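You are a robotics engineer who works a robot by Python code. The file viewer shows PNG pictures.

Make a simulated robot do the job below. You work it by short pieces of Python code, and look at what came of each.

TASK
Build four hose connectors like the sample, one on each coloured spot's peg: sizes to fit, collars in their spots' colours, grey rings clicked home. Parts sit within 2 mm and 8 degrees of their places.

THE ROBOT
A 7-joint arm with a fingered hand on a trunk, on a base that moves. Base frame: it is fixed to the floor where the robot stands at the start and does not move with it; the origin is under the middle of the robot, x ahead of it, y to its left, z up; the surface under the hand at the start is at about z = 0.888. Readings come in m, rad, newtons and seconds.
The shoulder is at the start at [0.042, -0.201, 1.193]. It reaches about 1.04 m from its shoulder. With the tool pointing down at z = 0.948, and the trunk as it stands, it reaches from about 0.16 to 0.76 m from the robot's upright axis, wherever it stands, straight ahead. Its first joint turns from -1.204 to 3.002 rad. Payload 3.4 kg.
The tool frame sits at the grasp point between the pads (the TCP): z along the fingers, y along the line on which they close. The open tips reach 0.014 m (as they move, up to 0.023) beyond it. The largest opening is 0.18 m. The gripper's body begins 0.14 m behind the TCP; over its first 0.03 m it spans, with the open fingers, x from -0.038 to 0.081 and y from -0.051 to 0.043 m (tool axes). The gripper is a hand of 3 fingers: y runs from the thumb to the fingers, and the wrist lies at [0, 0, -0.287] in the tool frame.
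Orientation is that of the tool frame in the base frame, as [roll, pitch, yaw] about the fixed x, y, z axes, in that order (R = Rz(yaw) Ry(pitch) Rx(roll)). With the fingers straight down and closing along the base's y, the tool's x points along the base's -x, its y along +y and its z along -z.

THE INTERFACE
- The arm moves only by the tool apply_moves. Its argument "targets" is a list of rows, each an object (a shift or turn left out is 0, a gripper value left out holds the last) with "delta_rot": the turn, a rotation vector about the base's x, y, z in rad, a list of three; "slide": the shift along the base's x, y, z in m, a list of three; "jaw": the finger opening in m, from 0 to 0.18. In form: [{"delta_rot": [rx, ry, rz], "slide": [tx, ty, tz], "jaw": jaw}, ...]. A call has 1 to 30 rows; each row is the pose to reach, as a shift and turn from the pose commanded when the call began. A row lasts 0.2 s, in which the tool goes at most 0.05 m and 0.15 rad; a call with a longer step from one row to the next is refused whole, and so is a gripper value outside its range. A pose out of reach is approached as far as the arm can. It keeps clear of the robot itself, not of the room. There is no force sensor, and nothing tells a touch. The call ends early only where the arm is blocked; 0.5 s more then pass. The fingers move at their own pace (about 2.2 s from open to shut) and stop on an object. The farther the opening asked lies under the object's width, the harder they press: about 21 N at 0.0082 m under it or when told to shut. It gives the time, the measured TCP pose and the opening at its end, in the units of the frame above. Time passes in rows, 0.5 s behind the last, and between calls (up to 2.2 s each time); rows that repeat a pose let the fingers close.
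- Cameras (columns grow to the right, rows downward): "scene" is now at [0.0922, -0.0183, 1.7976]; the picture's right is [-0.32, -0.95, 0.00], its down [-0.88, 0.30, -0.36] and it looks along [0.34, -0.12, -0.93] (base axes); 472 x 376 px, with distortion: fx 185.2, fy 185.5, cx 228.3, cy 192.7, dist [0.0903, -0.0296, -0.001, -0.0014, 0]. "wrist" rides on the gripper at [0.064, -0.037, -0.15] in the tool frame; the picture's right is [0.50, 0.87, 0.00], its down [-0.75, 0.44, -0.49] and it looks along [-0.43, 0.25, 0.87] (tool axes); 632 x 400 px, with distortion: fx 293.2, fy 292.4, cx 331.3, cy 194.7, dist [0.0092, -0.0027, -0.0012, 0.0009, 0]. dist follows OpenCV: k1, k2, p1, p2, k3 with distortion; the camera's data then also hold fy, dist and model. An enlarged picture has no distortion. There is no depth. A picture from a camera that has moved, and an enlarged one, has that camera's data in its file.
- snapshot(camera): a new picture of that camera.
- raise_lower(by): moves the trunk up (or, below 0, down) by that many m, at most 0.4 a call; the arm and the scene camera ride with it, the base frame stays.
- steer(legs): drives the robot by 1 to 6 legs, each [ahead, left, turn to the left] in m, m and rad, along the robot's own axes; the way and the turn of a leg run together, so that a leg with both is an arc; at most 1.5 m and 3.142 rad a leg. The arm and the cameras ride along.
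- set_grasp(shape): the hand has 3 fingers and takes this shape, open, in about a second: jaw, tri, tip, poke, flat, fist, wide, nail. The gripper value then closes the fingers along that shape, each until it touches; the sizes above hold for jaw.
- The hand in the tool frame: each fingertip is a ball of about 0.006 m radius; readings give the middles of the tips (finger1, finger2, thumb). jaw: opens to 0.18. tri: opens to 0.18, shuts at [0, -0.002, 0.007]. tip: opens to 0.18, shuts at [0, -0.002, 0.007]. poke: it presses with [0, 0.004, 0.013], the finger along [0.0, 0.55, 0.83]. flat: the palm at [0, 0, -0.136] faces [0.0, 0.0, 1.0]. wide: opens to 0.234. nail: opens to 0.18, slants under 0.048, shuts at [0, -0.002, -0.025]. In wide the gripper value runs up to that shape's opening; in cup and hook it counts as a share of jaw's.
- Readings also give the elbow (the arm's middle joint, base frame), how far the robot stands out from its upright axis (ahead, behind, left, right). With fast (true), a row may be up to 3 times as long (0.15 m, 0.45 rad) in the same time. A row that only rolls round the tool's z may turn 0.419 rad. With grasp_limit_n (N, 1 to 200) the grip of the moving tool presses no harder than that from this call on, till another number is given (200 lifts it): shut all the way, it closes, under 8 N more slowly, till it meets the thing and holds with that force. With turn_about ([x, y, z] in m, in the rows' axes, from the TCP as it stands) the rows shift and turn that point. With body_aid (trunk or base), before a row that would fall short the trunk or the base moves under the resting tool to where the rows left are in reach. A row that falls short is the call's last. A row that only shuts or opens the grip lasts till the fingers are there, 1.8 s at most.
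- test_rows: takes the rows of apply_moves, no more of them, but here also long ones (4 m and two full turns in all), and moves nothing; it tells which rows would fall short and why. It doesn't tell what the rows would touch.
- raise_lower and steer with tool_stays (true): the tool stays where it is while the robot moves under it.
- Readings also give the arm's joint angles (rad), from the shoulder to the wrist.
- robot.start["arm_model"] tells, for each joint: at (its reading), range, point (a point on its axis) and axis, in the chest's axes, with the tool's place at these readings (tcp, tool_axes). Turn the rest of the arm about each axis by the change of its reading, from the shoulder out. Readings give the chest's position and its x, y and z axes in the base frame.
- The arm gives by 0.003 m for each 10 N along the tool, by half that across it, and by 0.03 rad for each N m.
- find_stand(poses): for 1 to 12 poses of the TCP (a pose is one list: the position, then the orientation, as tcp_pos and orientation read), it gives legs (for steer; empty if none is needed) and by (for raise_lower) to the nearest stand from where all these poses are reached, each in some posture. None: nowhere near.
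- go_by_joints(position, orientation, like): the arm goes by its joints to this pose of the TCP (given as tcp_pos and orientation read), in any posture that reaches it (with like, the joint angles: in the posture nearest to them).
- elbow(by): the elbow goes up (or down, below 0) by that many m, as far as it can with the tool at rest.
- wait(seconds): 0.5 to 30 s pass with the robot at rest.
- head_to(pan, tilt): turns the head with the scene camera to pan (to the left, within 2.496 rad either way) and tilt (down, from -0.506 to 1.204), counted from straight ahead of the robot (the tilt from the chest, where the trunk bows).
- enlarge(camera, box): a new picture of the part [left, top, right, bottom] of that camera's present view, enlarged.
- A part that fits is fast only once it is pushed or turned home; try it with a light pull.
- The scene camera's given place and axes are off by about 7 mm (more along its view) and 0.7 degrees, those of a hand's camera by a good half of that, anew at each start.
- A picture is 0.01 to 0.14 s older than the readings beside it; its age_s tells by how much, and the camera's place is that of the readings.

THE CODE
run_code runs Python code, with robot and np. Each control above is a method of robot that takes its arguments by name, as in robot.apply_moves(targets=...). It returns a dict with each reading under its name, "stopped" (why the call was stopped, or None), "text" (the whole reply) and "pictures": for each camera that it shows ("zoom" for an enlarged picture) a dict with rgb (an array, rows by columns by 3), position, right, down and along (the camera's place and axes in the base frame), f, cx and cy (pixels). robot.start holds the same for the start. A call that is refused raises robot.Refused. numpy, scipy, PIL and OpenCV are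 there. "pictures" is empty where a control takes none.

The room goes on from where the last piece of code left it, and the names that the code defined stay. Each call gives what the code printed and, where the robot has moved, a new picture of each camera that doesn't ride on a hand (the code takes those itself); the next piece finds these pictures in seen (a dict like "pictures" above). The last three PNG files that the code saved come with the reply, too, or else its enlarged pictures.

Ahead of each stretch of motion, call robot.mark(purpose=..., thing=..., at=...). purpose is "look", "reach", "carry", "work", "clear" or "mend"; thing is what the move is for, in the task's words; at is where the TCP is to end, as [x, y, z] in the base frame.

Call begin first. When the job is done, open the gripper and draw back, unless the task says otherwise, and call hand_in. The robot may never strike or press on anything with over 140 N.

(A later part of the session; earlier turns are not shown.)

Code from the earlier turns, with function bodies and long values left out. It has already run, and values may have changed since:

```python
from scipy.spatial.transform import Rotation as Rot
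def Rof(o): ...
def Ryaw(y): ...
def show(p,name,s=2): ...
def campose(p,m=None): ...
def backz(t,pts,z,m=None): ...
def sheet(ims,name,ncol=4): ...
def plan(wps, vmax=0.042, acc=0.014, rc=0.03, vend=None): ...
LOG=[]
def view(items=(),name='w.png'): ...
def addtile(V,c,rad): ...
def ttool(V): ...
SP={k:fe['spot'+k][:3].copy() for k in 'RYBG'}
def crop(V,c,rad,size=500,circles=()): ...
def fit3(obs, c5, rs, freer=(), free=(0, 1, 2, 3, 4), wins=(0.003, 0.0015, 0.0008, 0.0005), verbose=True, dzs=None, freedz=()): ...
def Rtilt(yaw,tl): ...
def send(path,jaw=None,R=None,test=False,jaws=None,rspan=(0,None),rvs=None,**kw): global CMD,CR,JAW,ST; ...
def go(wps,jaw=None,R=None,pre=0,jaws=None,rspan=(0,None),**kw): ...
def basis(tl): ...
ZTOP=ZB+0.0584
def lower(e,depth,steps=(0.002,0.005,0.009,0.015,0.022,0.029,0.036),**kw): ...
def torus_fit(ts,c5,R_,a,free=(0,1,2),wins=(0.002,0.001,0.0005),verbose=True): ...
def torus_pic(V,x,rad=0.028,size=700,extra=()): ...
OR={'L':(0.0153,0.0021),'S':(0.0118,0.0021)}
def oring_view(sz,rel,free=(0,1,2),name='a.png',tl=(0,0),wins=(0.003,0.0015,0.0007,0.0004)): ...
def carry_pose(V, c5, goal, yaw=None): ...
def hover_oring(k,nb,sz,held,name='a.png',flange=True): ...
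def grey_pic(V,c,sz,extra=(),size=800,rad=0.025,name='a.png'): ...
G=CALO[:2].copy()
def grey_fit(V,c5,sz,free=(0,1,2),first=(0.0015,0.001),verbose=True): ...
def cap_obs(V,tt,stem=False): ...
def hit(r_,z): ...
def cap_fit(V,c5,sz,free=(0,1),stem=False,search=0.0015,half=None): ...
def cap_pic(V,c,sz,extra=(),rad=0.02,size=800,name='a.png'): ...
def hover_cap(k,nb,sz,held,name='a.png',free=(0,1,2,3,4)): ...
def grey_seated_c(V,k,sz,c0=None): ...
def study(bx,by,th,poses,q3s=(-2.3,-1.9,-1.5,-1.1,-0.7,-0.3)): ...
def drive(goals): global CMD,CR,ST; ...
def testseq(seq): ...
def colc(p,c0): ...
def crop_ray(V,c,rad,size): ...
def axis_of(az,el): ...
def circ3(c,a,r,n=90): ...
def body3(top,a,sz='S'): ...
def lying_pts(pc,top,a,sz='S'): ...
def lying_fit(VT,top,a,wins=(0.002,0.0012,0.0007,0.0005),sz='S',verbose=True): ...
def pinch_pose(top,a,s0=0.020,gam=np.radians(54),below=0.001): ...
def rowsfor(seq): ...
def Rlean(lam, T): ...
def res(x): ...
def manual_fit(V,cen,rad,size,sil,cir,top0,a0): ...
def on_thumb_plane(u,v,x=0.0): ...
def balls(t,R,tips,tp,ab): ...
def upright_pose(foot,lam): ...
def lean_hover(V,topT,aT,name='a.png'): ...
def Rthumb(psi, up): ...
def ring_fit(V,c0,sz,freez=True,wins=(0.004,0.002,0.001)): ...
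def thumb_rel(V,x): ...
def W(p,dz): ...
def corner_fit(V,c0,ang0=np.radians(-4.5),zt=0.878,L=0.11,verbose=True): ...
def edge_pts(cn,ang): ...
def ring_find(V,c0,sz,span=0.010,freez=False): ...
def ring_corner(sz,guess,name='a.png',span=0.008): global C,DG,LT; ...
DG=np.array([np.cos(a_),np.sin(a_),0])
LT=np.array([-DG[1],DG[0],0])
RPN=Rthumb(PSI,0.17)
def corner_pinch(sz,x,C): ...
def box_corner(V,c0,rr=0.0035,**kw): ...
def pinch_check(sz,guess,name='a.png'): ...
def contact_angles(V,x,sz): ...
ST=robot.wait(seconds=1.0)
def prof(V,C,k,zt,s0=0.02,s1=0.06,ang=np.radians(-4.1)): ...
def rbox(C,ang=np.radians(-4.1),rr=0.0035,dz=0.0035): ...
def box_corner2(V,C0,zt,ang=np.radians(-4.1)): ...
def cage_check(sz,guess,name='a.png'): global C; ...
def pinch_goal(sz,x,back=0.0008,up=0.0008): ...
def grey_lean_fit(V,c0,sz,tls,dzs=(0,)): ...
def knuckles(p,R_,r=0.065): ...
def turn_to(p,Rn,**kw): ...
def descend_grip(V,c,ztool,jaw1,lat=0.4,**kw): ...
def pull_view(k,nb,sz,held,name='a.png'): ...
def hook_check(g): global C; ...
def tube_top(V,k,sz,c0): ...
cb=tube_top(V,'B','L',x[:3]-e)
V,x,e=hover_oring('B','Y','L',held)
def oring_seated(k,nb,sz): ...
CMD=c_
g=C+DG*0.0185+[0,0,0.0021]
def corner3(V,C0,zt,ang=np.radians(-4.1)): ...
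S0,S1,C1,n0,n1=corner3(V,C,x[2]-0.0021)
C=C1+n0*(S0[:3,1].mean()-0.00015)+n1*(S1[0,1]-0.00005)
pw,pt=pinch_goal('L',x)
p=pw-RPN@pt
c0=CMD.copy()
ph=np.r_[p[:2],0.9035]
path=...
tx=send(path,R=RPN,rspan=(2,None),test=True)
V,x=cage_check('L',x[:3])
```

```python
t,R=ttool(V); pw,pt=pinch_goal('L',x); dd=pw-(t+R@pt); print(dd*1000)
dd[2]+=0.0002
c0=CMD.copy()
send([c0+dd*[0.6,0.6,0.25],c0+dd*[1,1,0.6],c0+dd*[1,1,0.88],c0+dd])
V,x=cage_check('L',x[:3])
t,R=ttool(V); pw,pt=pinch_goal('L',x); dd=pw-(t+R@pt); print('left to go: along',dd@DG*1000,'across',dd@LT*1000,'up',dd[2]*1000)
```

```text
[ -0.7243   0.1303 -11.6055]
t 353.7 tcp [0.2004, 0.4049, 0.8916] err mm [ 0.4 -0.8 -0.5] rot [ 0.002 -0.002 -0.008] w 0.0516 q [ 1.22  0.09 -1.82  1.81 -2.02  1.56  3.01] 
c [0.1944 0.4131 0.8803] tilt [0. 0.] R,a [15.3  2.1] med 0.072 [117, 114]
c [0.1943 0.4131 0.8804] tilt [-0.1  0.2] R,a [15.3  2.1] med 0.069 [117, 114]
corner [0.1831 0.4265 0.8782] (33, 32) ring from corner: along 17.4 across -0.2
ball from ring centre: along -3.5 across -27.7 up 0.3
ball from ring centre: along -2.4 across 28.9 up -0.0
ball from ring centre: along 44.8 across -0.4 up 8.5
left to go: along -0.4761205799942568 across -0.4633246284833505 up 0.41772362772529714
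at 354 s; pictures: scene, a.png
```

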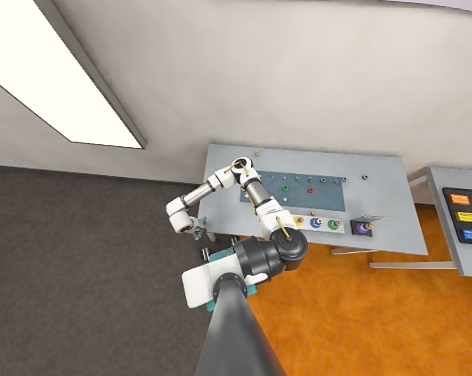

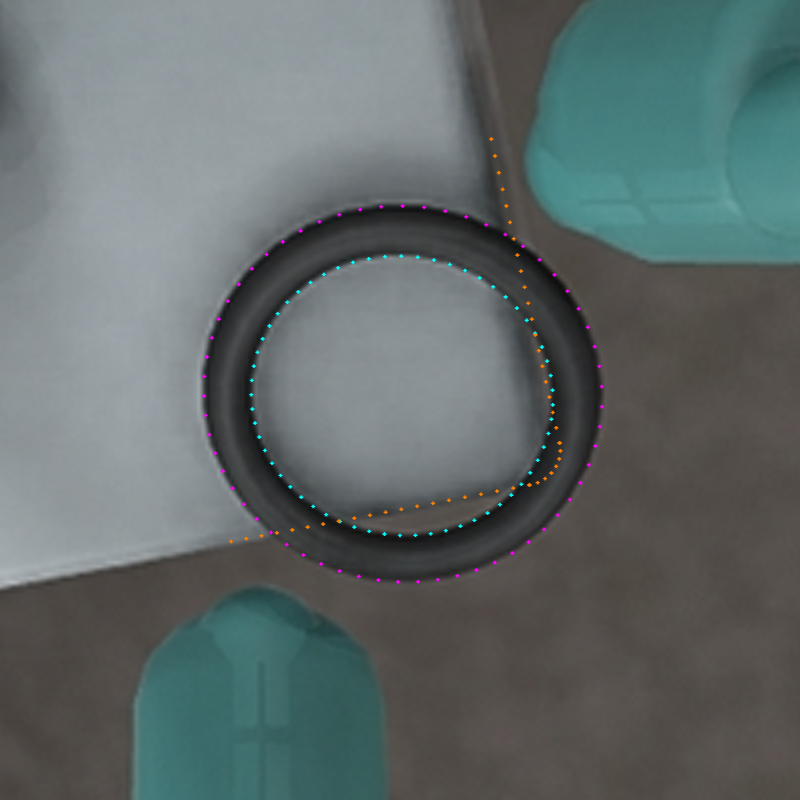

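```python
send([CMD.copy()],jaw=0.037,grasp_limit_n=7.9)
V=view([(x[:3],0.035)],name=None); x=ring_find(V,x[:3],'L',0.004,freez=True)
x=torus_fit([V['tiles'][0]],x[:5],*OR['L'],free=(0,1,2,3,4),wins=(0.0008,0.0006,0.0004))
contact_angles(V,x,'L'); sheet([torus_pic(V,x,0.035,800,[rbox(C)])],'a.png',1)
```

```text
t 355.0 tcp [0.2001, 0.4039, 0.892] err mm [ 0.1 -1.8 -0.1] rot [ 0.004 -0.001 -0.007] w 0.0383 q [ 1.22  0.09 -1.82  1.81 -2.02  1.56  3.01] 
c [0.1947 0.4156 0.88  ] tilt [0. 0.] R,a [15.3  2.1] med 0.047 [96, 115]
c [0.1948 0.4157 0.8797] tilt [ 0.3 -0.8] R,a [15.3  2.1] med 0.049 [96, 115]
centre in tool [-1.3 13.3 10.5] tilt in tool [  0.1 -10.3] contacts (dist, angle y, z) [(np.float64(7.5), array([-0.8, -2. ])), (np.float64(7.5), array([ 1.5, -7.3]))] [[0.0225, 0.0126, 0.0078], [-0.0231, 0.0136, 0.0069], [0.0006, -0.0249, 0.0068]]
at 355 s; pictures: scene, a.png
```

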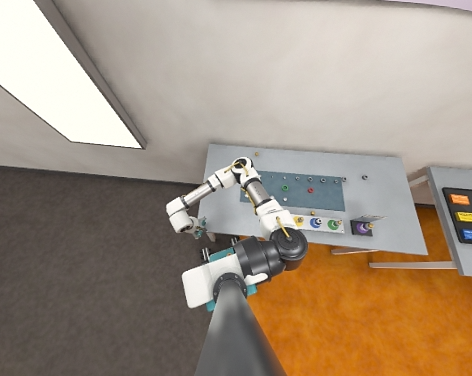

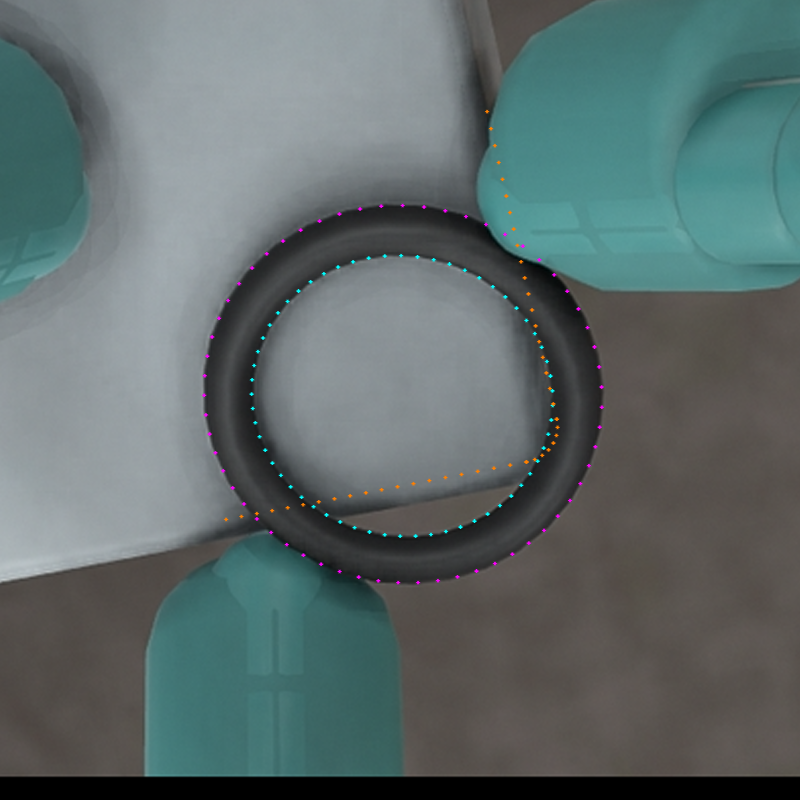

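```python
robot.mark(purpose='carry',thing='large O-ring to the red connector',at=[float(SP['R'][0]),float(SP['R'][1]),0.96])
t,R=ttool(V); held=R.T@(x[:3]-t); c0=CMD.copy()
send([c0+[0,0,0.002],c0+[0,0,0.006]+DG*0.001,c0+[0,0,0.011]+DG*0.008,c0+[0,0,0.016]+DG*0.02,c0+[0,0,0.02]+DG*0.03,c0+[0,0,0.022]+DG*0.035])
V,x=oring_view('L',held,free=(0,1,2,3,4),wins=(0.002,0.001,0.0006,0.0004)); contact_angles(V,x,'L')
```

```text
t 357.0 tcp [0.2236, 0.3784, 0.9141] err mm [ 0.7 -0.8  0. ] rot [ 0.002 -0.002 -0.008] w 0.0376 q [ 1.26  0.18 -1.8   1.9  -1.99  1.57  2.99] 
c [0.2181 0.389  0.9023] tilt [-0.3 -0.7] R,a [15.3  2.1] med 0.052 [92, 120]
in tool [-1.436  12.222  10.0589] tool [0.2237 0.3802 0.9143]
centre in tool [-1.4 12.2 10.1] tilt in tool [ 0.5 -9.8] contacts (dist, angle y, z) [(np.float64(7.4), array([-0.6, -6.1])), (np.float64(7.1), array([ 0., -3.]))] [[0.0222, 0.0116, 0.0069], [-0.0228, 0.0119, 0.007], [0.0006, -0.0249, 0.0068]]
at 357 s; pictures: scene, a.png
```

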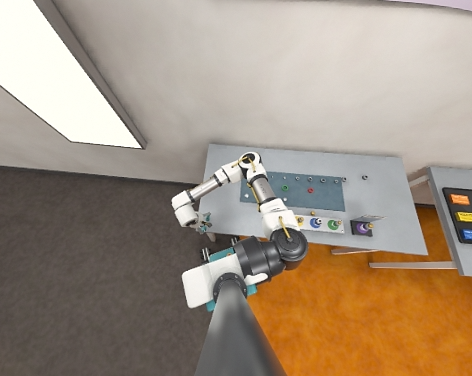

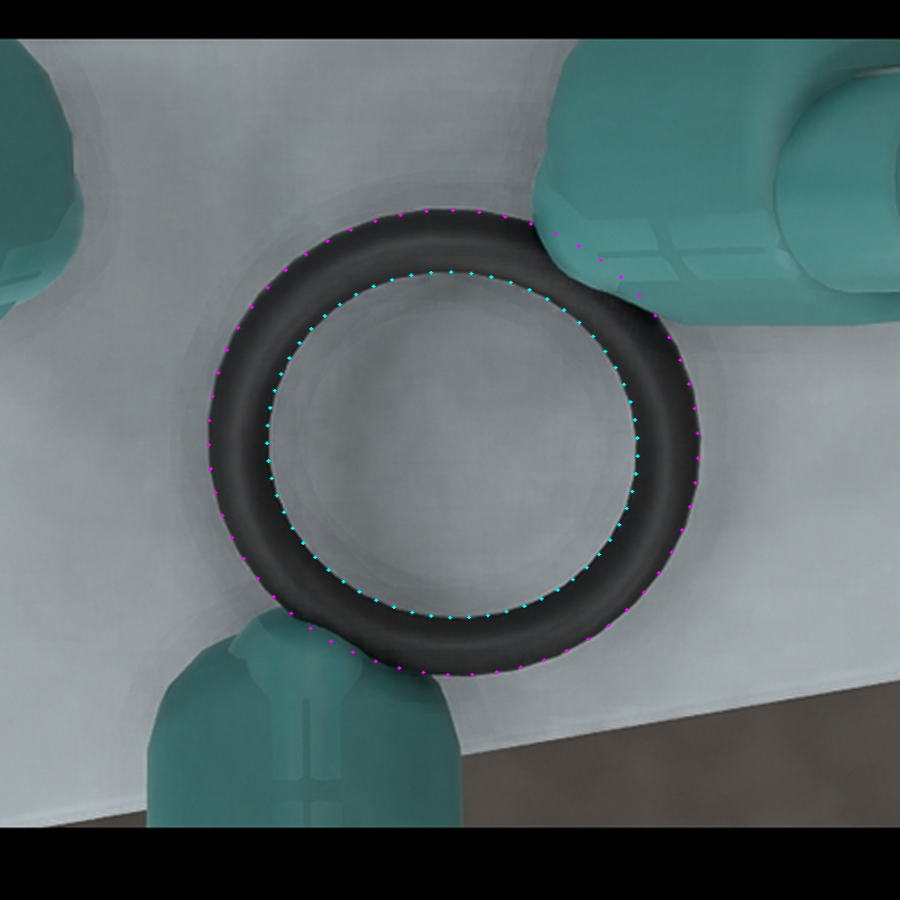

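```python
t,R=ttool(V); held=R.T@(x[:3]-t)
p,Rn=carry_pose(V,x[:5],np.r_[SP['R'][:2],ZTOP+0.0075],yaw=1.3); print(p)
go([[0.27,0.27,0.955],[0.272,0.0,0.998],p+[0,0,0.018],p],R=Rn,rspan=(0,-4),vmax=0.04,acc=0.009,rc=0.04)
V,x,e=hover_oring('R',None,'L',held)
cb=tube_top(V,'R','L',x[:3]-e); print('ring - bore',(x[:3]-cb[:3])*1000)
```

```text
[ 0.2623 -0.0845  0.9767]
Traceback (most recent call last):
  File "code227", line 3, in <module>
    go([[0.27,0.27,0.955],[0.272,0.0,0.998],p+[0,0,0.018],p],R=Rn,rspan=(0,-4),vmax=0.04,acc=0.009,rc=0.04)
    ~~^^^^^^^^^^^^^^^^^^^^^^^^^^^^^^^^^^^^^^^^^^^^^^^^^^^^^^^^^^^^^^^^^^^^^^^^^^^^^^^^^^^^^^^^^^^^^^^^^^^^^
  File "code33", line 33, in go
    if 'every row is in reach' not in t: raise Exception(t)
                                         ^^^^^^^^^^^^^^^^^^
Exception: would fall short: row 10, 11, 12, 13, 14, 15, 16, 17 (row 10: joint 4 at its end (1 is at the shoulder); short by 0.019 m and 0.017 rad; another posture of the arm reaches the last pose; with body_aid the robot looks for a place from which the rows are in reach)
at 357 s; pictures: scene
```

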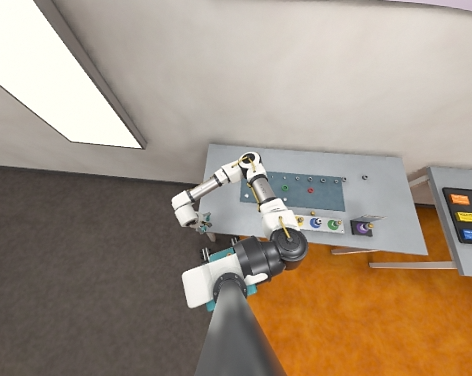

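```python
for wps in ([[0.30,0.27,0.95],[0.315,0.0,0.985],p+[0,0,0.012],p],[[0.30,0.27,0.95],[0.33,0.0,0.985],p+[0.002,0,0.01],p]):
    path=plan(wps,vmax=0.04,acc=0.009,rc=0.03); print(len(path),send(path,R=Rn,rspan=(0,-4),test=True))
print(np.round(path[-7:]-p,4))
```

```text
18 every row is in reach
18 every row is in reach
[[0.0641 0.1169 0.0041]
 [0.0602 0.0799 0.0079]
 [0.0396 0.0483 0.009 ]
 [0.0213 0.0248 0.0095]
 [0.0081 0.008  0.0089]
 [0.0008 0.     0.0042]
 [0.     0.     0.    ]]
at 357 s; pictures: scene
```

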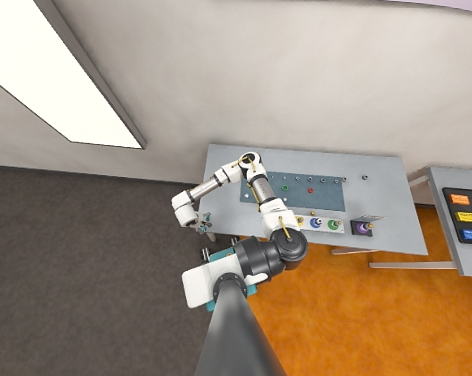

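```python
go([[0.30,0.27,0.95],[0.315,0.0,0.987],p+[0,0,0.013],p],R=Rn,rspan=(0,-4),vmax=0.04,acc=0.009,rc=0.03)
V,x,e=hover_oring('R',None,'L',held)
cb=tube_top(V,'R','L',x[:3]-e); print('ring - bore',(x[:3]-cb[:3])*1000)
```

```text
t 361.8 tcp [0.2639, -0.0849, 0.9789] err mm [ 1.6 -0.4  2.2] rot [ 0.006 -0.002 -0.006] w 0.0376 q [ 1.49  2.08 -1.94  2.51 -2.08  1.21  1.14] 
dpose [-0.15 -0.6  -1.08 -0.15  0.05  0.01] sd [0.37 0.38 0.97 1.47 1.48 1.5 ] [(80, 0.045)]
c [ 0.254  -0.0816  0.9655] tilt [0.3 0. ] R,a [15.3  2.1] med 0.04 [78, 118]
in tool [-1.2011 12.2147 10.2535]
flange-peg [-0.165  -0.3449]
ring - tube top [ 1.4759 -0.8197  8.3056]
c [ 0.2524 -0.0808  0.9572] tilt deg [0. 0.] r [9.] dz [0.] med 0.019 n [103]
ring - bore [ 1.6136 -0.8218  8.3056]
at 362 s; pictures: scene, a.png
```

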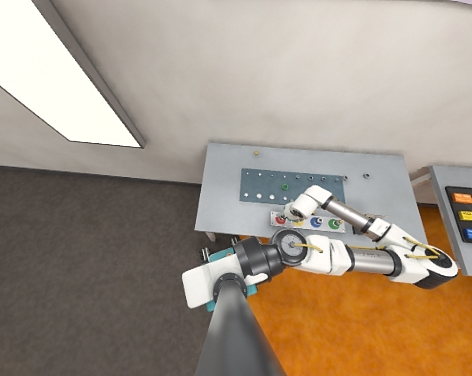

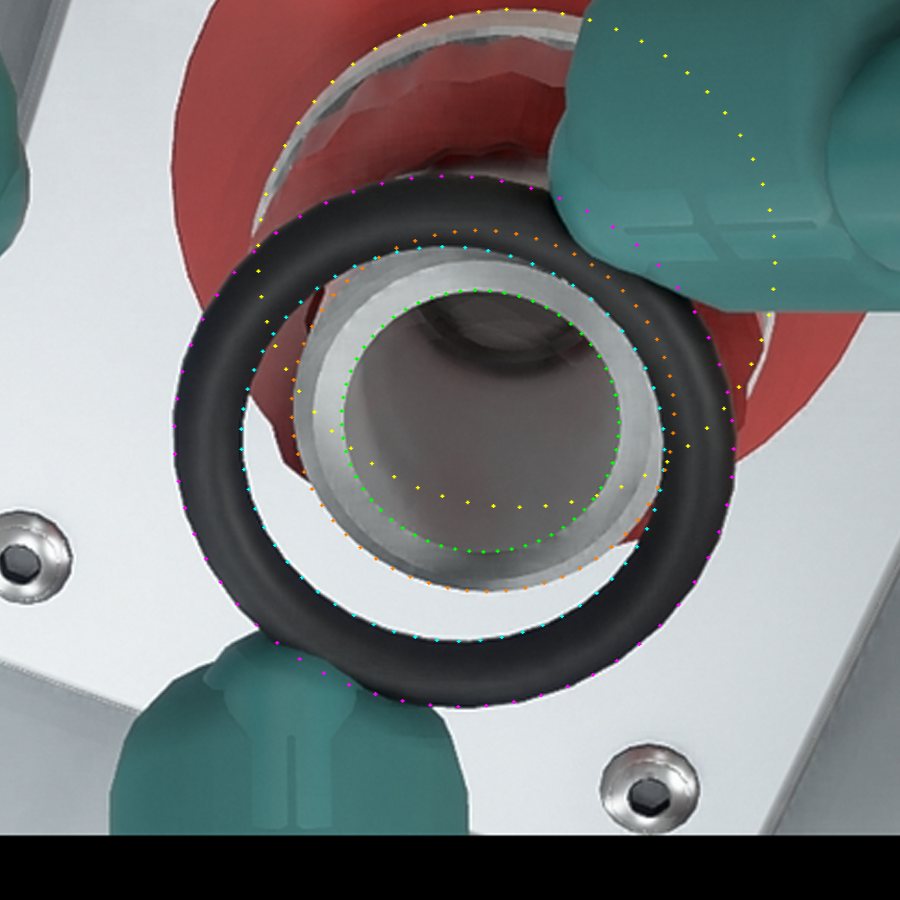

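```python
c0=CMD.copy(); ee=np.r_[-(x[:2]-cb[:2]),0]
send([c0+ee*0.7+[0,0,-0.002],c0+ee+[0,0,-0.0043]])
V,x,e=hover_oring('R',None,'L',held)
cb=tube_top(V,'R','L',x[:3]-e); print('ring - bore',(x[:3]-cb[:3])*1000)
cb2,_,_=fit3([(V['tiles'][0],0,0,dict())],cb,[0.009],dzs=[0],free=(0,1,2),wins=(0.0005,0.0003)); print('free z: ring - bore',(x[:3]-cb2[:3])*1000)
```

```text
t 362.9 tcp [0.2626, -0.0855, 0.9719] err mm [ 1.9 -1.9 -0.5] rot [ 0.006 -0.002 -0.006] w 0.0371 q [ 1.49  2.08 -1.96  2.51 -2.09  1.2   1.15] 
dpose [ 0.99 -0.61 -0.93 -0.15 -0.1  -0.04] sd [0.37 0.37 0.96 1.47 1.48 1.5 ] [(82, 0.047)]
c [ 0.2521 -0.0811  0.9607] tilt [-0.1 -0. ] R,a [15.3  2.1] med 0.038 [77, 93]
in tool [-1.5443 12.0131 10.2271]
flange-peg [-0.135  -0.3543]
ring - tube top [-0.4826 -0.3489  3.4533]
c [ 0.2525 -0.0808  0.9572] tilt deg [0. 0.] r [9.] dz [0.] med 0.025 n [120]
ring - bore [-0.3698 -0.3417  3.4533]
c [ 0.2525 -0.0806  0.9568] tilt deg [0. 0.] r [9.] dz [0.] med 0.021 n [120]
free z: ring - bore [-0.3601 -0.508   3.8968]
at 363 s; pictures: scene, a.png
```

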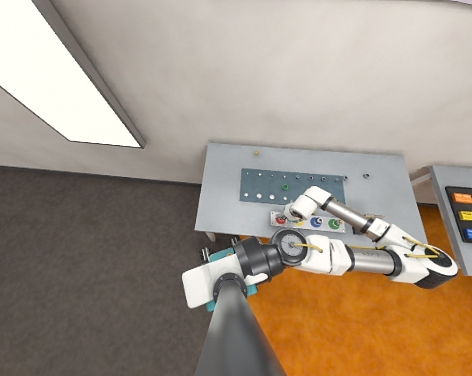

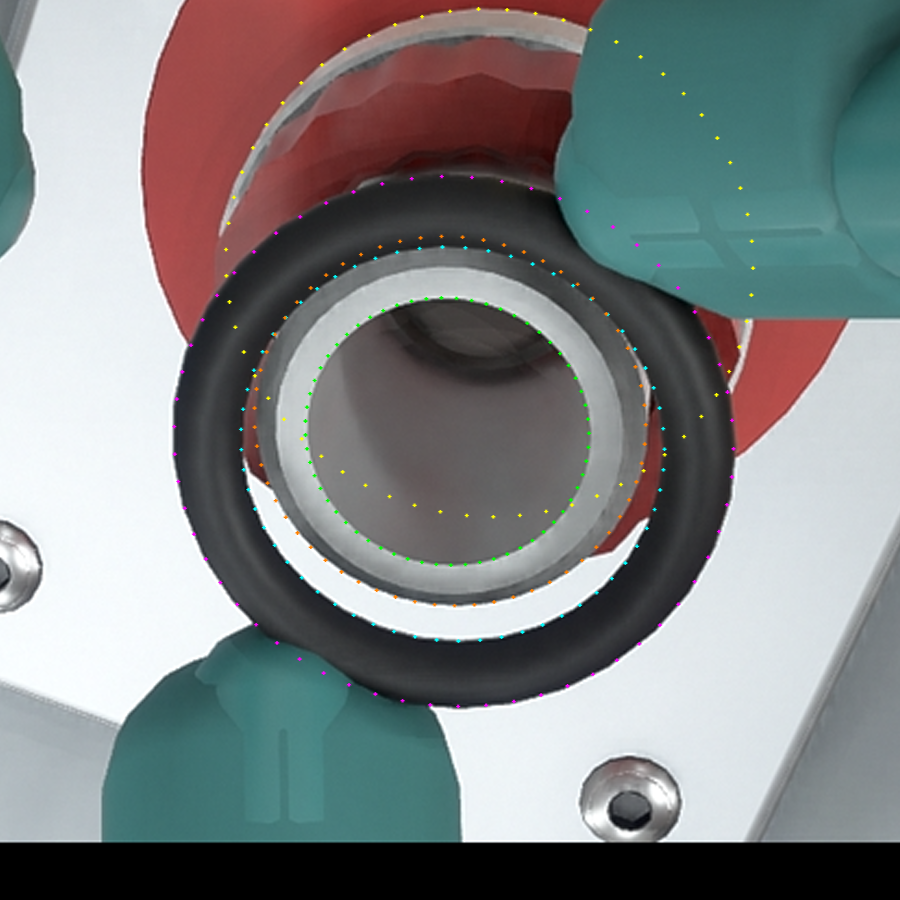

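```python
ee=np.array([-0.00037,-0.00042,0])*0.9
lower(ee,0.014,steps=(0.0012,0.003,0.0055,0.009))
V,x,e=hover_oring('R',None,'L',held)
```

```text
t 364.5 tcp [0.2624, -0.0846, 0.9586] err mm [ 1.4 -1.3  0.2] rot [ 0.006 -0.002 -0.006] w 0.0377 q [ 1.48  2.05 -2.    2.49 -2.14  1.16  1.18] 
dpose [ 0.18  0.02 -0.09 -0.04  0.02 -0.01] sd [0.34 0.33 0.53 1.48 1.48 1.5 ] [(84, 0.047)]
c [ 0.2517 -0.0805  0.9463] tilt [0.4 0.5] R,a [15.3  2.1] med 0.035 [65, 51]
in tool [-1.3698 12.2492  9.8758]
flange-peg [-0.1534 -0.3217]
ring - tube top [ -0.8642   0.2861 -10.9195]
at 365 s; pictures: scene, a.png
```

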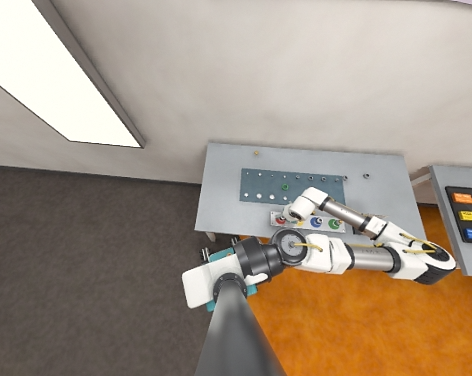

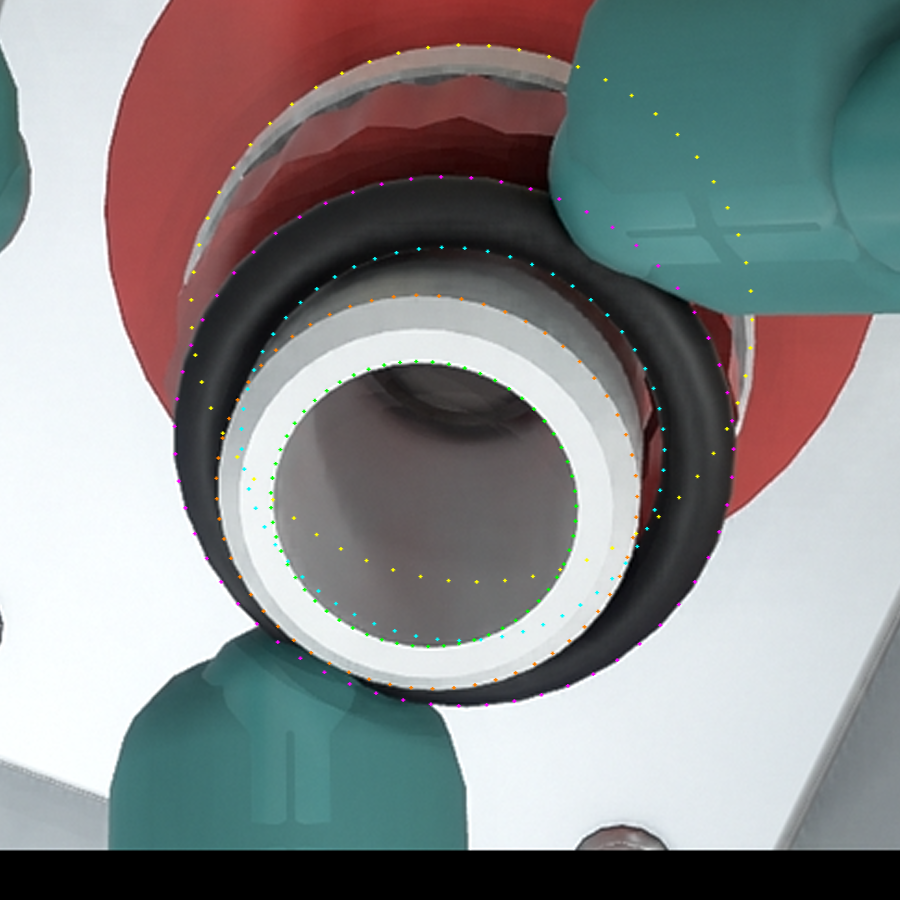

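```python
robot.mark(purpose='clear',thing='large O-ring on the red connector',at=[float(a) for a in CMD])
send([CMD.copy()],jaw=0.05,grasp_limit_n=200)
V,x,cbR=oring_seated('R',None,'L')
def pose(p,R_): return [float(a) for a in p]+[float(a) for a in Rot.from_matrix(R_).as_euler('xyz')]
PS=[pose((0.532,-0.510,0.90),Ryaw(1.3)),pose((0.5476,-0.646,0.896),Ryaw(1.3)),pose((0.71,0.049,0.9045),Ryaw(1.3)),pose((0.71,0.049,0.95),Ryaw(1.3)),pose((0.2985,-0.276,0.9045),Ryaw(1.3)),pose((0.2527,-0.0804,1.01),Ryaw(1.3)),pose((0.2381,-0.28,1.01),Ryaw(1.3))]
print(robot.find_stand(poses=PS)['text'][:600])
print(robot.start['arm_model'])
print(ST['text'][:1200])
```

```text
t 365.4 tcp [0.2622, -0.0845, 0.9585] err mm [ 1.2 -1.2  0.1] rot [ 0.006 -0.002 -0.006] w 0.0508 q [ 1.48  2.05 -2.    2.49 -2.14  1.16  1.18] 
dpose [ 0.14 -0.02 -0.06 -0.04  0.01 -0.01] sd [0.34 0.33 0.48 1.48 1.48 1.5 ] [(87, 0.045)]
flange-peg [ 0.0732 -0.3976]
c [ 0.2526 -0.0808  0.9572] tilt deg [0. 0.] r [9.] dz [0.] med 0.038 n [120]
c [ 0.2532 -0.0803  0.9403] tilt [0. 0.] R,a [15.3  2.1] med 0.051 [69, 36]
ring - tube top [  0.5418   0.5013 -16.8518]
legs: [[0.15, -0.225, 0.0]]
by: -0.4
{'at': [0.35203, 2.29685, -0.14434, 1.93679, -0.85259, 1.50046, 1.75091], 'range': [[-1.15192, 2.96706], [-0.40143, 2.56563], [-2.56563, 2.56563], [0.03491, 2.51327], [-2.86234, 2.86234], [-2.00713, 2.00713], [-3.00197, 3.00197]], 'point': [[0.0183, -0.1265, -0.0006], [0.0183, -0.2015, -0.0006], [-0.0083, -0.2878, 0.0713], [-0.0392, -0.4924, 0.2467], [0.0769, -0.4956, 0.2685], [0.3027, -0.3872, 0.2683], [0.3068, -0.3872, 0.2135]], 'axis': [[0.0, -1.0, -0.0004], [-0.9382, 0.0001, -0.3461], [-0.2298, -0.748, 0.6226], [-0.1213, 0.6568, 0.7443], [0.9839, 0.1785, 0.0028], [-0.1784, 0.9839, -0.0131], [0.0743, 0.0002, -0.9972]],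 'slides': [False, False, False, False, False, False, False], 'tcp': [0.324, -0.3872, -0.0181], 'tool_axes': [[-0.9972, 0.0002, -0.0743], [0.0002, 1.0, 0.0002], [0.0743, 0.0002, -0.9972]]}
time_s: 365.4
tcp_pos: [0.2622, -0.0845, 0.9585]
orientation: [-2.97, -0.003, -1.848]
width: 0.0508
shape: jaw
fingertips: [[0.0271, 0.016, 0.0078], [-0.0267, 0.0161, 0.0066], [0.0, -0.0313, 0.0066]]
joint angles: [1.482, 2.051, -2.005, 2.491, -2.14, 1.164, 1.18]
elbow: [0.0253, -0.3375, 1.3833]
joints allow a turn about the tool's z of: [2.269, -4.538]
trunk travel left (down, up): [-0.486, 0.056]
robot x, y, heading: [-0.0406, 0.2272, 0.342]
stands out: [0.284, 0.288, 0.27, 0.632]
chest position: [-0.0397, 0.23, 1.3809]
chest axes: [[0.9422, 0.335, -0.0023], [-0.335, 0.9422, -0.0009], [0.0019, 0.0016, 1.0]]
head pan, tilt: [-0.33, 1.201]
at 365 s; pictures: scene, a.png
```

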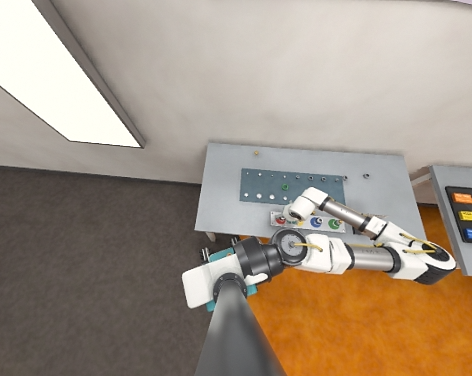

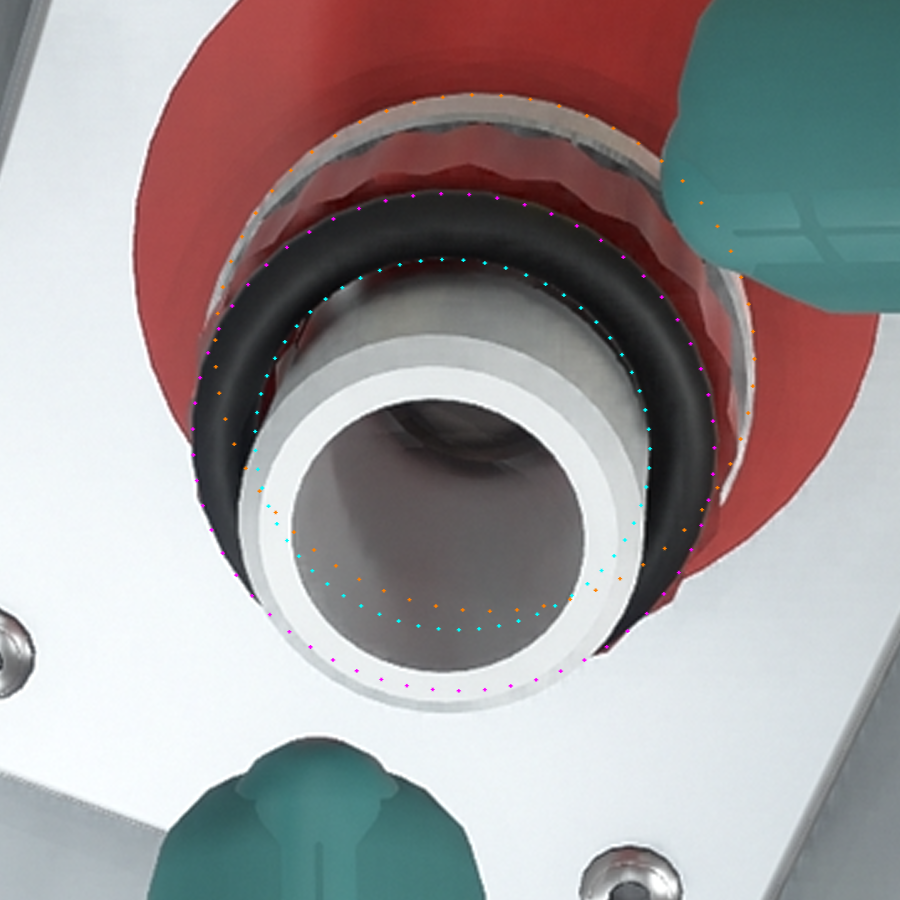

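```python
am=robot.start['arm_model']; pt_=np.array(am['point']); ax_=np.array(am['axis'])
def dq4(q):
    w=pt_[3]+Rot.from_rotvec(ax_[3]*(q-am['at'][3])).apply(pt_[5]-pt_[3]); return np.linalg.norm(w-pt_[1])
print([(q,round(dq4(q),4)) for q in (0.035,0.2,0.3,0.4,0.5,0.65,0.9,2.2,2.3,2.4,2.49,2.513)])
T={'gL1t':(0.584,-0.562,1.177),'gL2':(0.5476,-0.646,1.1835),'capA':(0.71,0.049,1.1915),'R':(0.2527,-0.0804,1.29),'B':(0.2381,-0.28,1.29),'capB':(0.2985,-0.276,1.29)}
for S in [(0.035,-0.16,1.381),(0.03,-0.16,1.381),(0.045,-0.162,1.41),(0.02,-0.22,1.381),(0.018,-0.2015,1.395)]:
    print(S,{k:round(float(np.linalg.norm(np.array(v)-S)),3) for k,v in T.items()})
for i,(cm,s) in enumerate(LOG):
    if s['joint angles'][3]<0.62 or s['joint angles'][3]>2.4: print(i,s['time_s'],cm,np.round(s['joint angles'],2),s.get('chest position'))
```

```text
[(0.035, np.float64(0.7431)), (0.2, np.float64(0.7405)), (0.3, np.float64(0.7365)), (0.4, np.float64(0.7307)), (0.5, np.float64(0.723)), (0.65, np.float64(0.7082)), (0.9, np.float64(0.6747)), (2.2, np.float64(0.351)), (2.3, np.float64(0.3183)), (2.4, np.float64(0.2849)), (2.49, np.float64(0.2543)), (2.513, np.float64(0.2465))]
(0.035, -0.16, 1.381) {'gL1t': 0.71, 'gL2': 0.733, 'capA': 0.732, 'R': 0.249, 'B': 0.253, 'capB': 0.302}
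(0.03, -0.16, 1.381) {'gL1t': 0.714, 'gL2': 0.737, 'capA': 0.736, 'R': 0.253, 'B': 0.257, 'capB': 0.306}
(0.045, -0.162, 1.41) {'gL1t': 0.71, 'gL2': 0.734, 'capA': 0.731, 'R': 0.253, 'B': 0.256, 'capB': 0.303}
(0.02, -0.22, 1.381) {'gL1t': 0.69, 'gL2': 0.706, 'capA': 0.764, 'R': 0.286, 'B': 0.244, 'capB': 0.298}
(0.018, -0.2015, 1.395) {'gL1t': 0.706, 'gL2': 0.723, 'capA': 0.764, 'R': 0.284, 'B': 0.256, 'capB': 0.309}
123 272.0 [ 0.3275 -0.0256  0.927 ] [ 0.86  1.65 -1.57  2.47 -2.55  1.07  1.31] [-0.0371, 0.2315, 1.3942]
124 274.6 [ 0.3372 -0.0266  0.9008] [ 0.83  1.59 -1.59  2.4  -2.6   1.04  1.34] [-0.037, 0.2316, 1.3942]
160 361.8 [ 0.2623 -0.0845  0.9767] [ 1.49  2.08 -1.94  2.51 -2.08  1.21  1.14] [-0.0398, 0.23, 1.3809]
161 362.9 [ 0.2607 -0.0836  0.9724] [ 1.49  2.08 -1.96  2.51 -2.09  1.2   1.15] [-0.0398, 0.23, 1.3809]
162 364.5 [ 0.261  -0.0833  0.9584] [ 1.48  2.05 -2.    2.49 -2.14  1.16  1.18] [-0.0398, 0.23, 1.3809]
163 365.4 [ 0.261  -0.0833  0.9584] [ 1.48  2.05 -2.    2.49 -2.14  1.16  1.18] [-0.0397, 0.23, 1.3809]
at 365 s; pictures: none, as the robot has not moved
```

```python
robot.mark(purpose='reach',thing='large grey ring',at=[0.532,-0.510,0.90])
go([CMD+[0.002,0,0.018],[0.31,-0.10,0.992],[0.571,-0.252,0.965]],R=Ryaw(1.3),rspan=(0,5),jaws=[None]*5+[0.046]*30,rc=0.02)
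drive([(-0.0795,-0.031,0.342)])
g=np.array([0.5325,-0.5103,0.895])
V=view([(g,0.035),(g,0.08)],name='w.png')
sheet([crop(V,g,0.035,900)],'a.png',1); print(ST['chest position'])
```

```text
t 369.1 tcp [0.5737, -0.2517, 0.9652] err mm [2.7 0.3 0.2] rot [ 0.002  0.001 -0.005] w 0.0469 q [ 1.49  1.48 -1.86  1.17 -1.42  1.23  0.28] 
[[-0.12324017102709364, -0.2302005869784278, 0.0]]
t 371.6 base [-0.0811, -0.0328, 0.342] tcp [0.5341, -0.5133, 0.9631] cmd [ 0.5305 -0.512   0.965 ] stands out [0.484, 0.285, 0.261, 0.774] STOP None
[-0.0714, -0.0355, 1.3828]
at 372 s; pictures: scene, w.png, a.png
```

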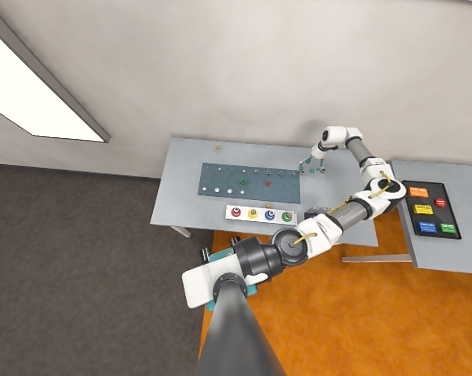

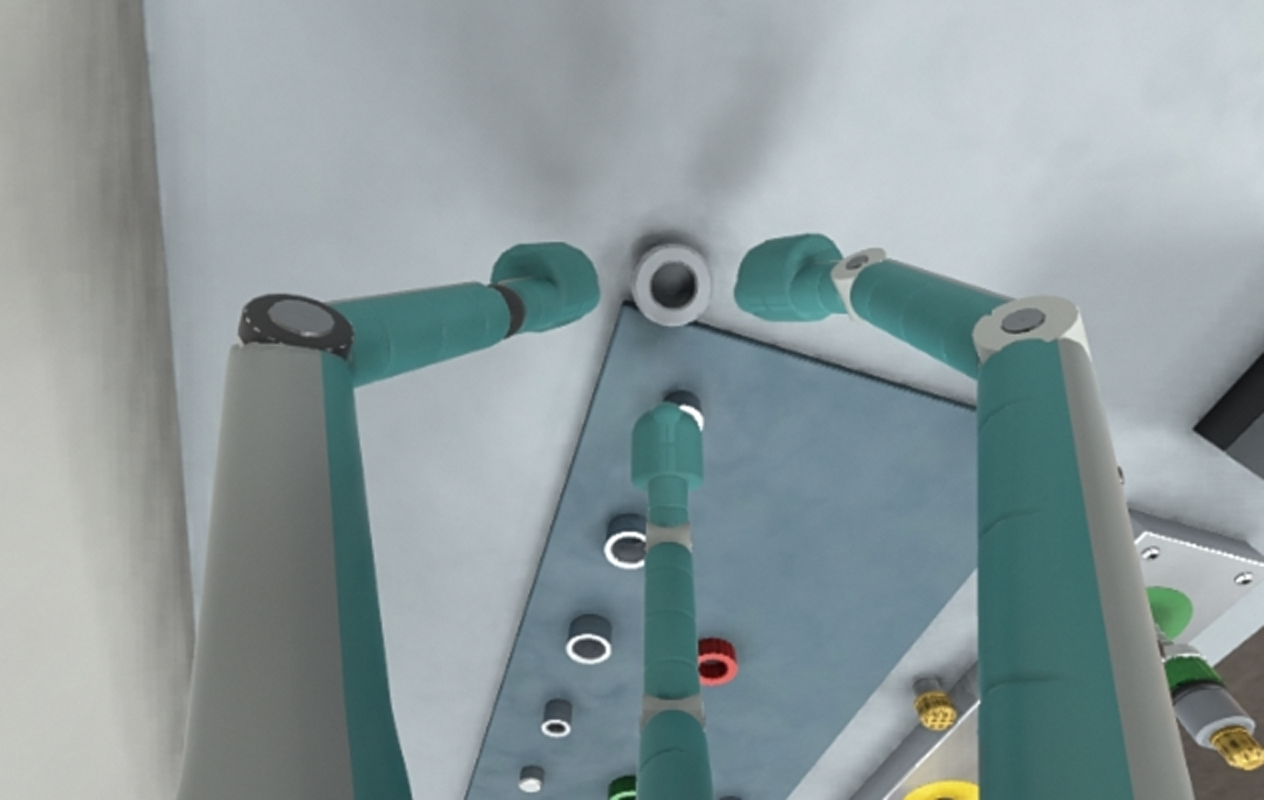

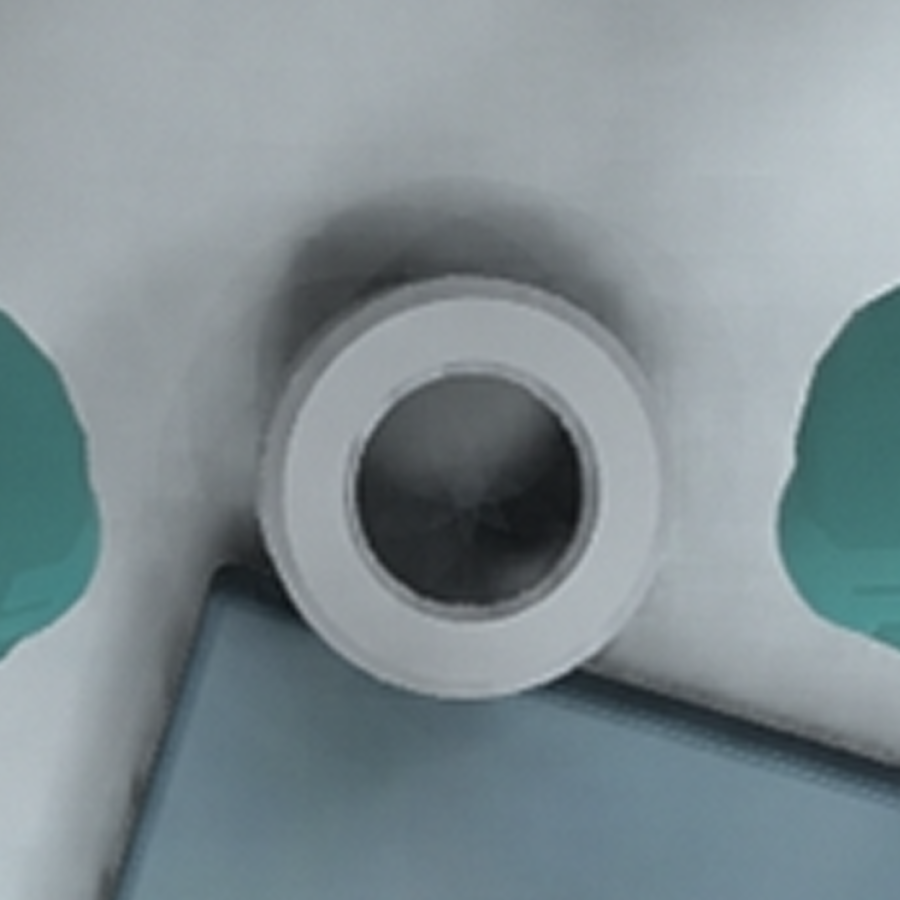

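```python
uvc=V['tiles'][0]
c=grey_lean_fit(V,np.array([0.5315,-0.5135,0.8975]),'L',[(-0.02,-0.25),(-0.02,-0.32)],dzs=(0,0.002))
grey_pic(V,c,'L',rad=0.028,size=900)
t,R=ttool(V); print(t)
```

```text
145 [ 0.532  -0.5125  0.9013] [  1.9 -15.1]
135 [ 0.5311 -0.5135  0.8986] [ -1.3 -21.1]
132 [ 0.5313 -0.5148  0.8973] [ -0.2 -26.6]
130 [ 0.5321 -0.5127  0.9021] [  2.2 -15. ]
[ 0.5344 -0.5122  0.9649]
at 372 s; pictures: a.png
```

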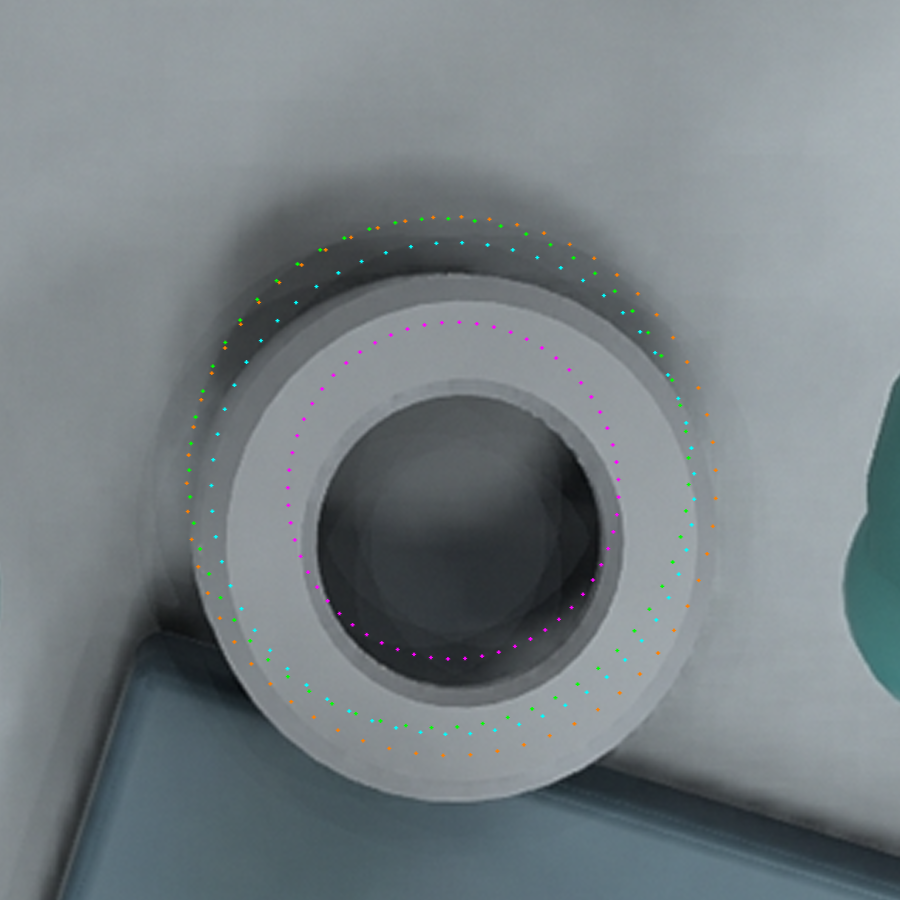

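```python
c=grey_lean_fit(V,np.array([0.5303,-0.5088,0.8985]),'L',[(-0.02,-0.25),(-0.02,-0.32)],dzs=(0,))
grey_pic(V,c,'L',rad=0.028,size=900)
```

```text
406 [ 0.5303 -0.5085  0.8985] [ -1.  -15.9]
406 [ 0.5303 -0.5085  0.8985] [ -1.  -15.8]
405 [ 0.5303 -0.5085  0.8985] [ -1.  -15.9]
401 [ 0.5303 -0.5085  0.8985] [ -1.1 -16.1]
at 372 s; pictures: a.png
```

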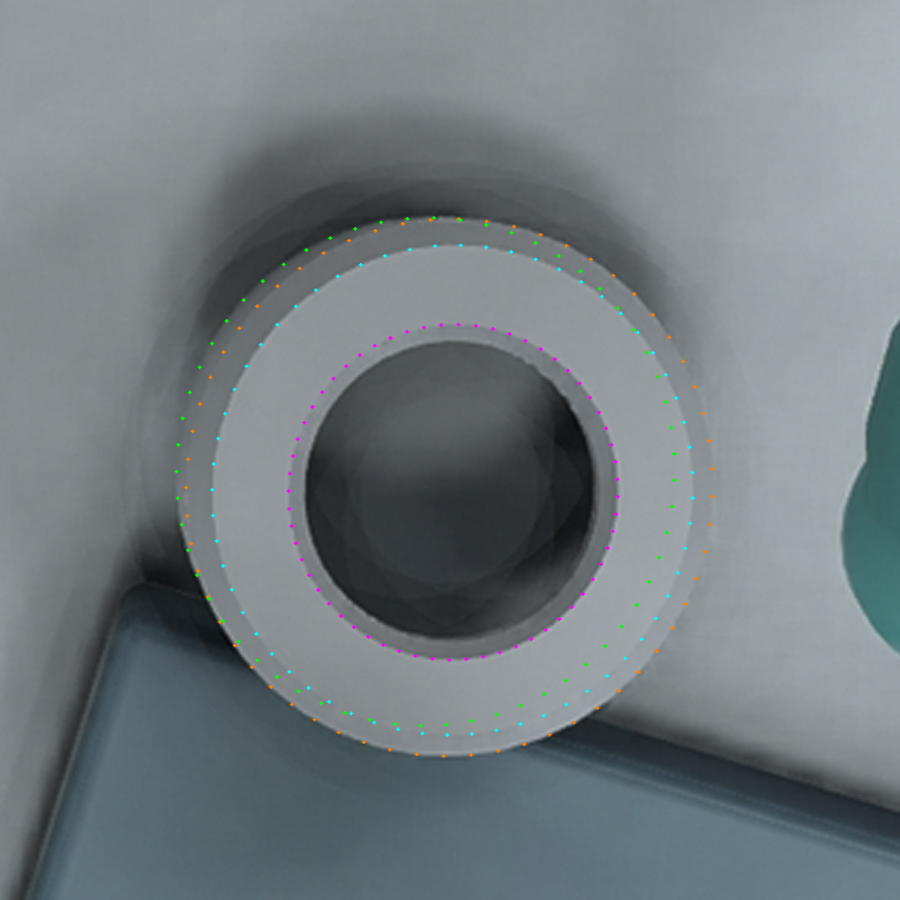

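```python
print('bushing',backz(V['full'],np.array([[683/2,402/2]]),0.886),backz(V['full'],np.array([[686/2,417/2]]),0.90))
Rn=Rtilt(1.3,c[3:]); p=c[:3]-Rn@np.r_[G,0.028]
turn_to(p,Rn)
V=view([(c[:3],0.03)],name='w.png')
t,R=ttool(V); c=grey_lean_fit(V,t+R@np.r_[G,0.028],'L',[c[3:]]); grey_pic(V,c,'L',rad=0.035,size=900)
print(R.T@(c[:3]-t)*1000,np.degrees(R.T@basis(c[3:])[:,2])[:2])
```

```text
bushing [[ 0.5102 -0.4511  0.886 ]] [[ 0.5097 -0.4518  0.9   ]]
t 372.8 tcp [0.5331, -0.5195, 0.9245] err mm [ 3.  -2.2 -0.7] rot [-0.     0.004 -0.003] w 0.0473 q [ 1.28  1.45 -1.9   0.95 -0.91  1.13 -0.11] 
107 [ 0.532  -0.5086  0.8966] [  6.3 -14.7]
107 [ 0.5293 -0.5099  0.8995] [  2.8 -17. ]
90 [ 0.5295 -0.5105  0.8993] [ -4.6 -15.4]
82 [ 0.5297 -0.5104  0.8995] [ -4.  -14.8]
[-1.6194 -0.3844 29.2598] [-3.0191 -6.2049]
at 373 s; pictures: scene, w.png, a.png
```

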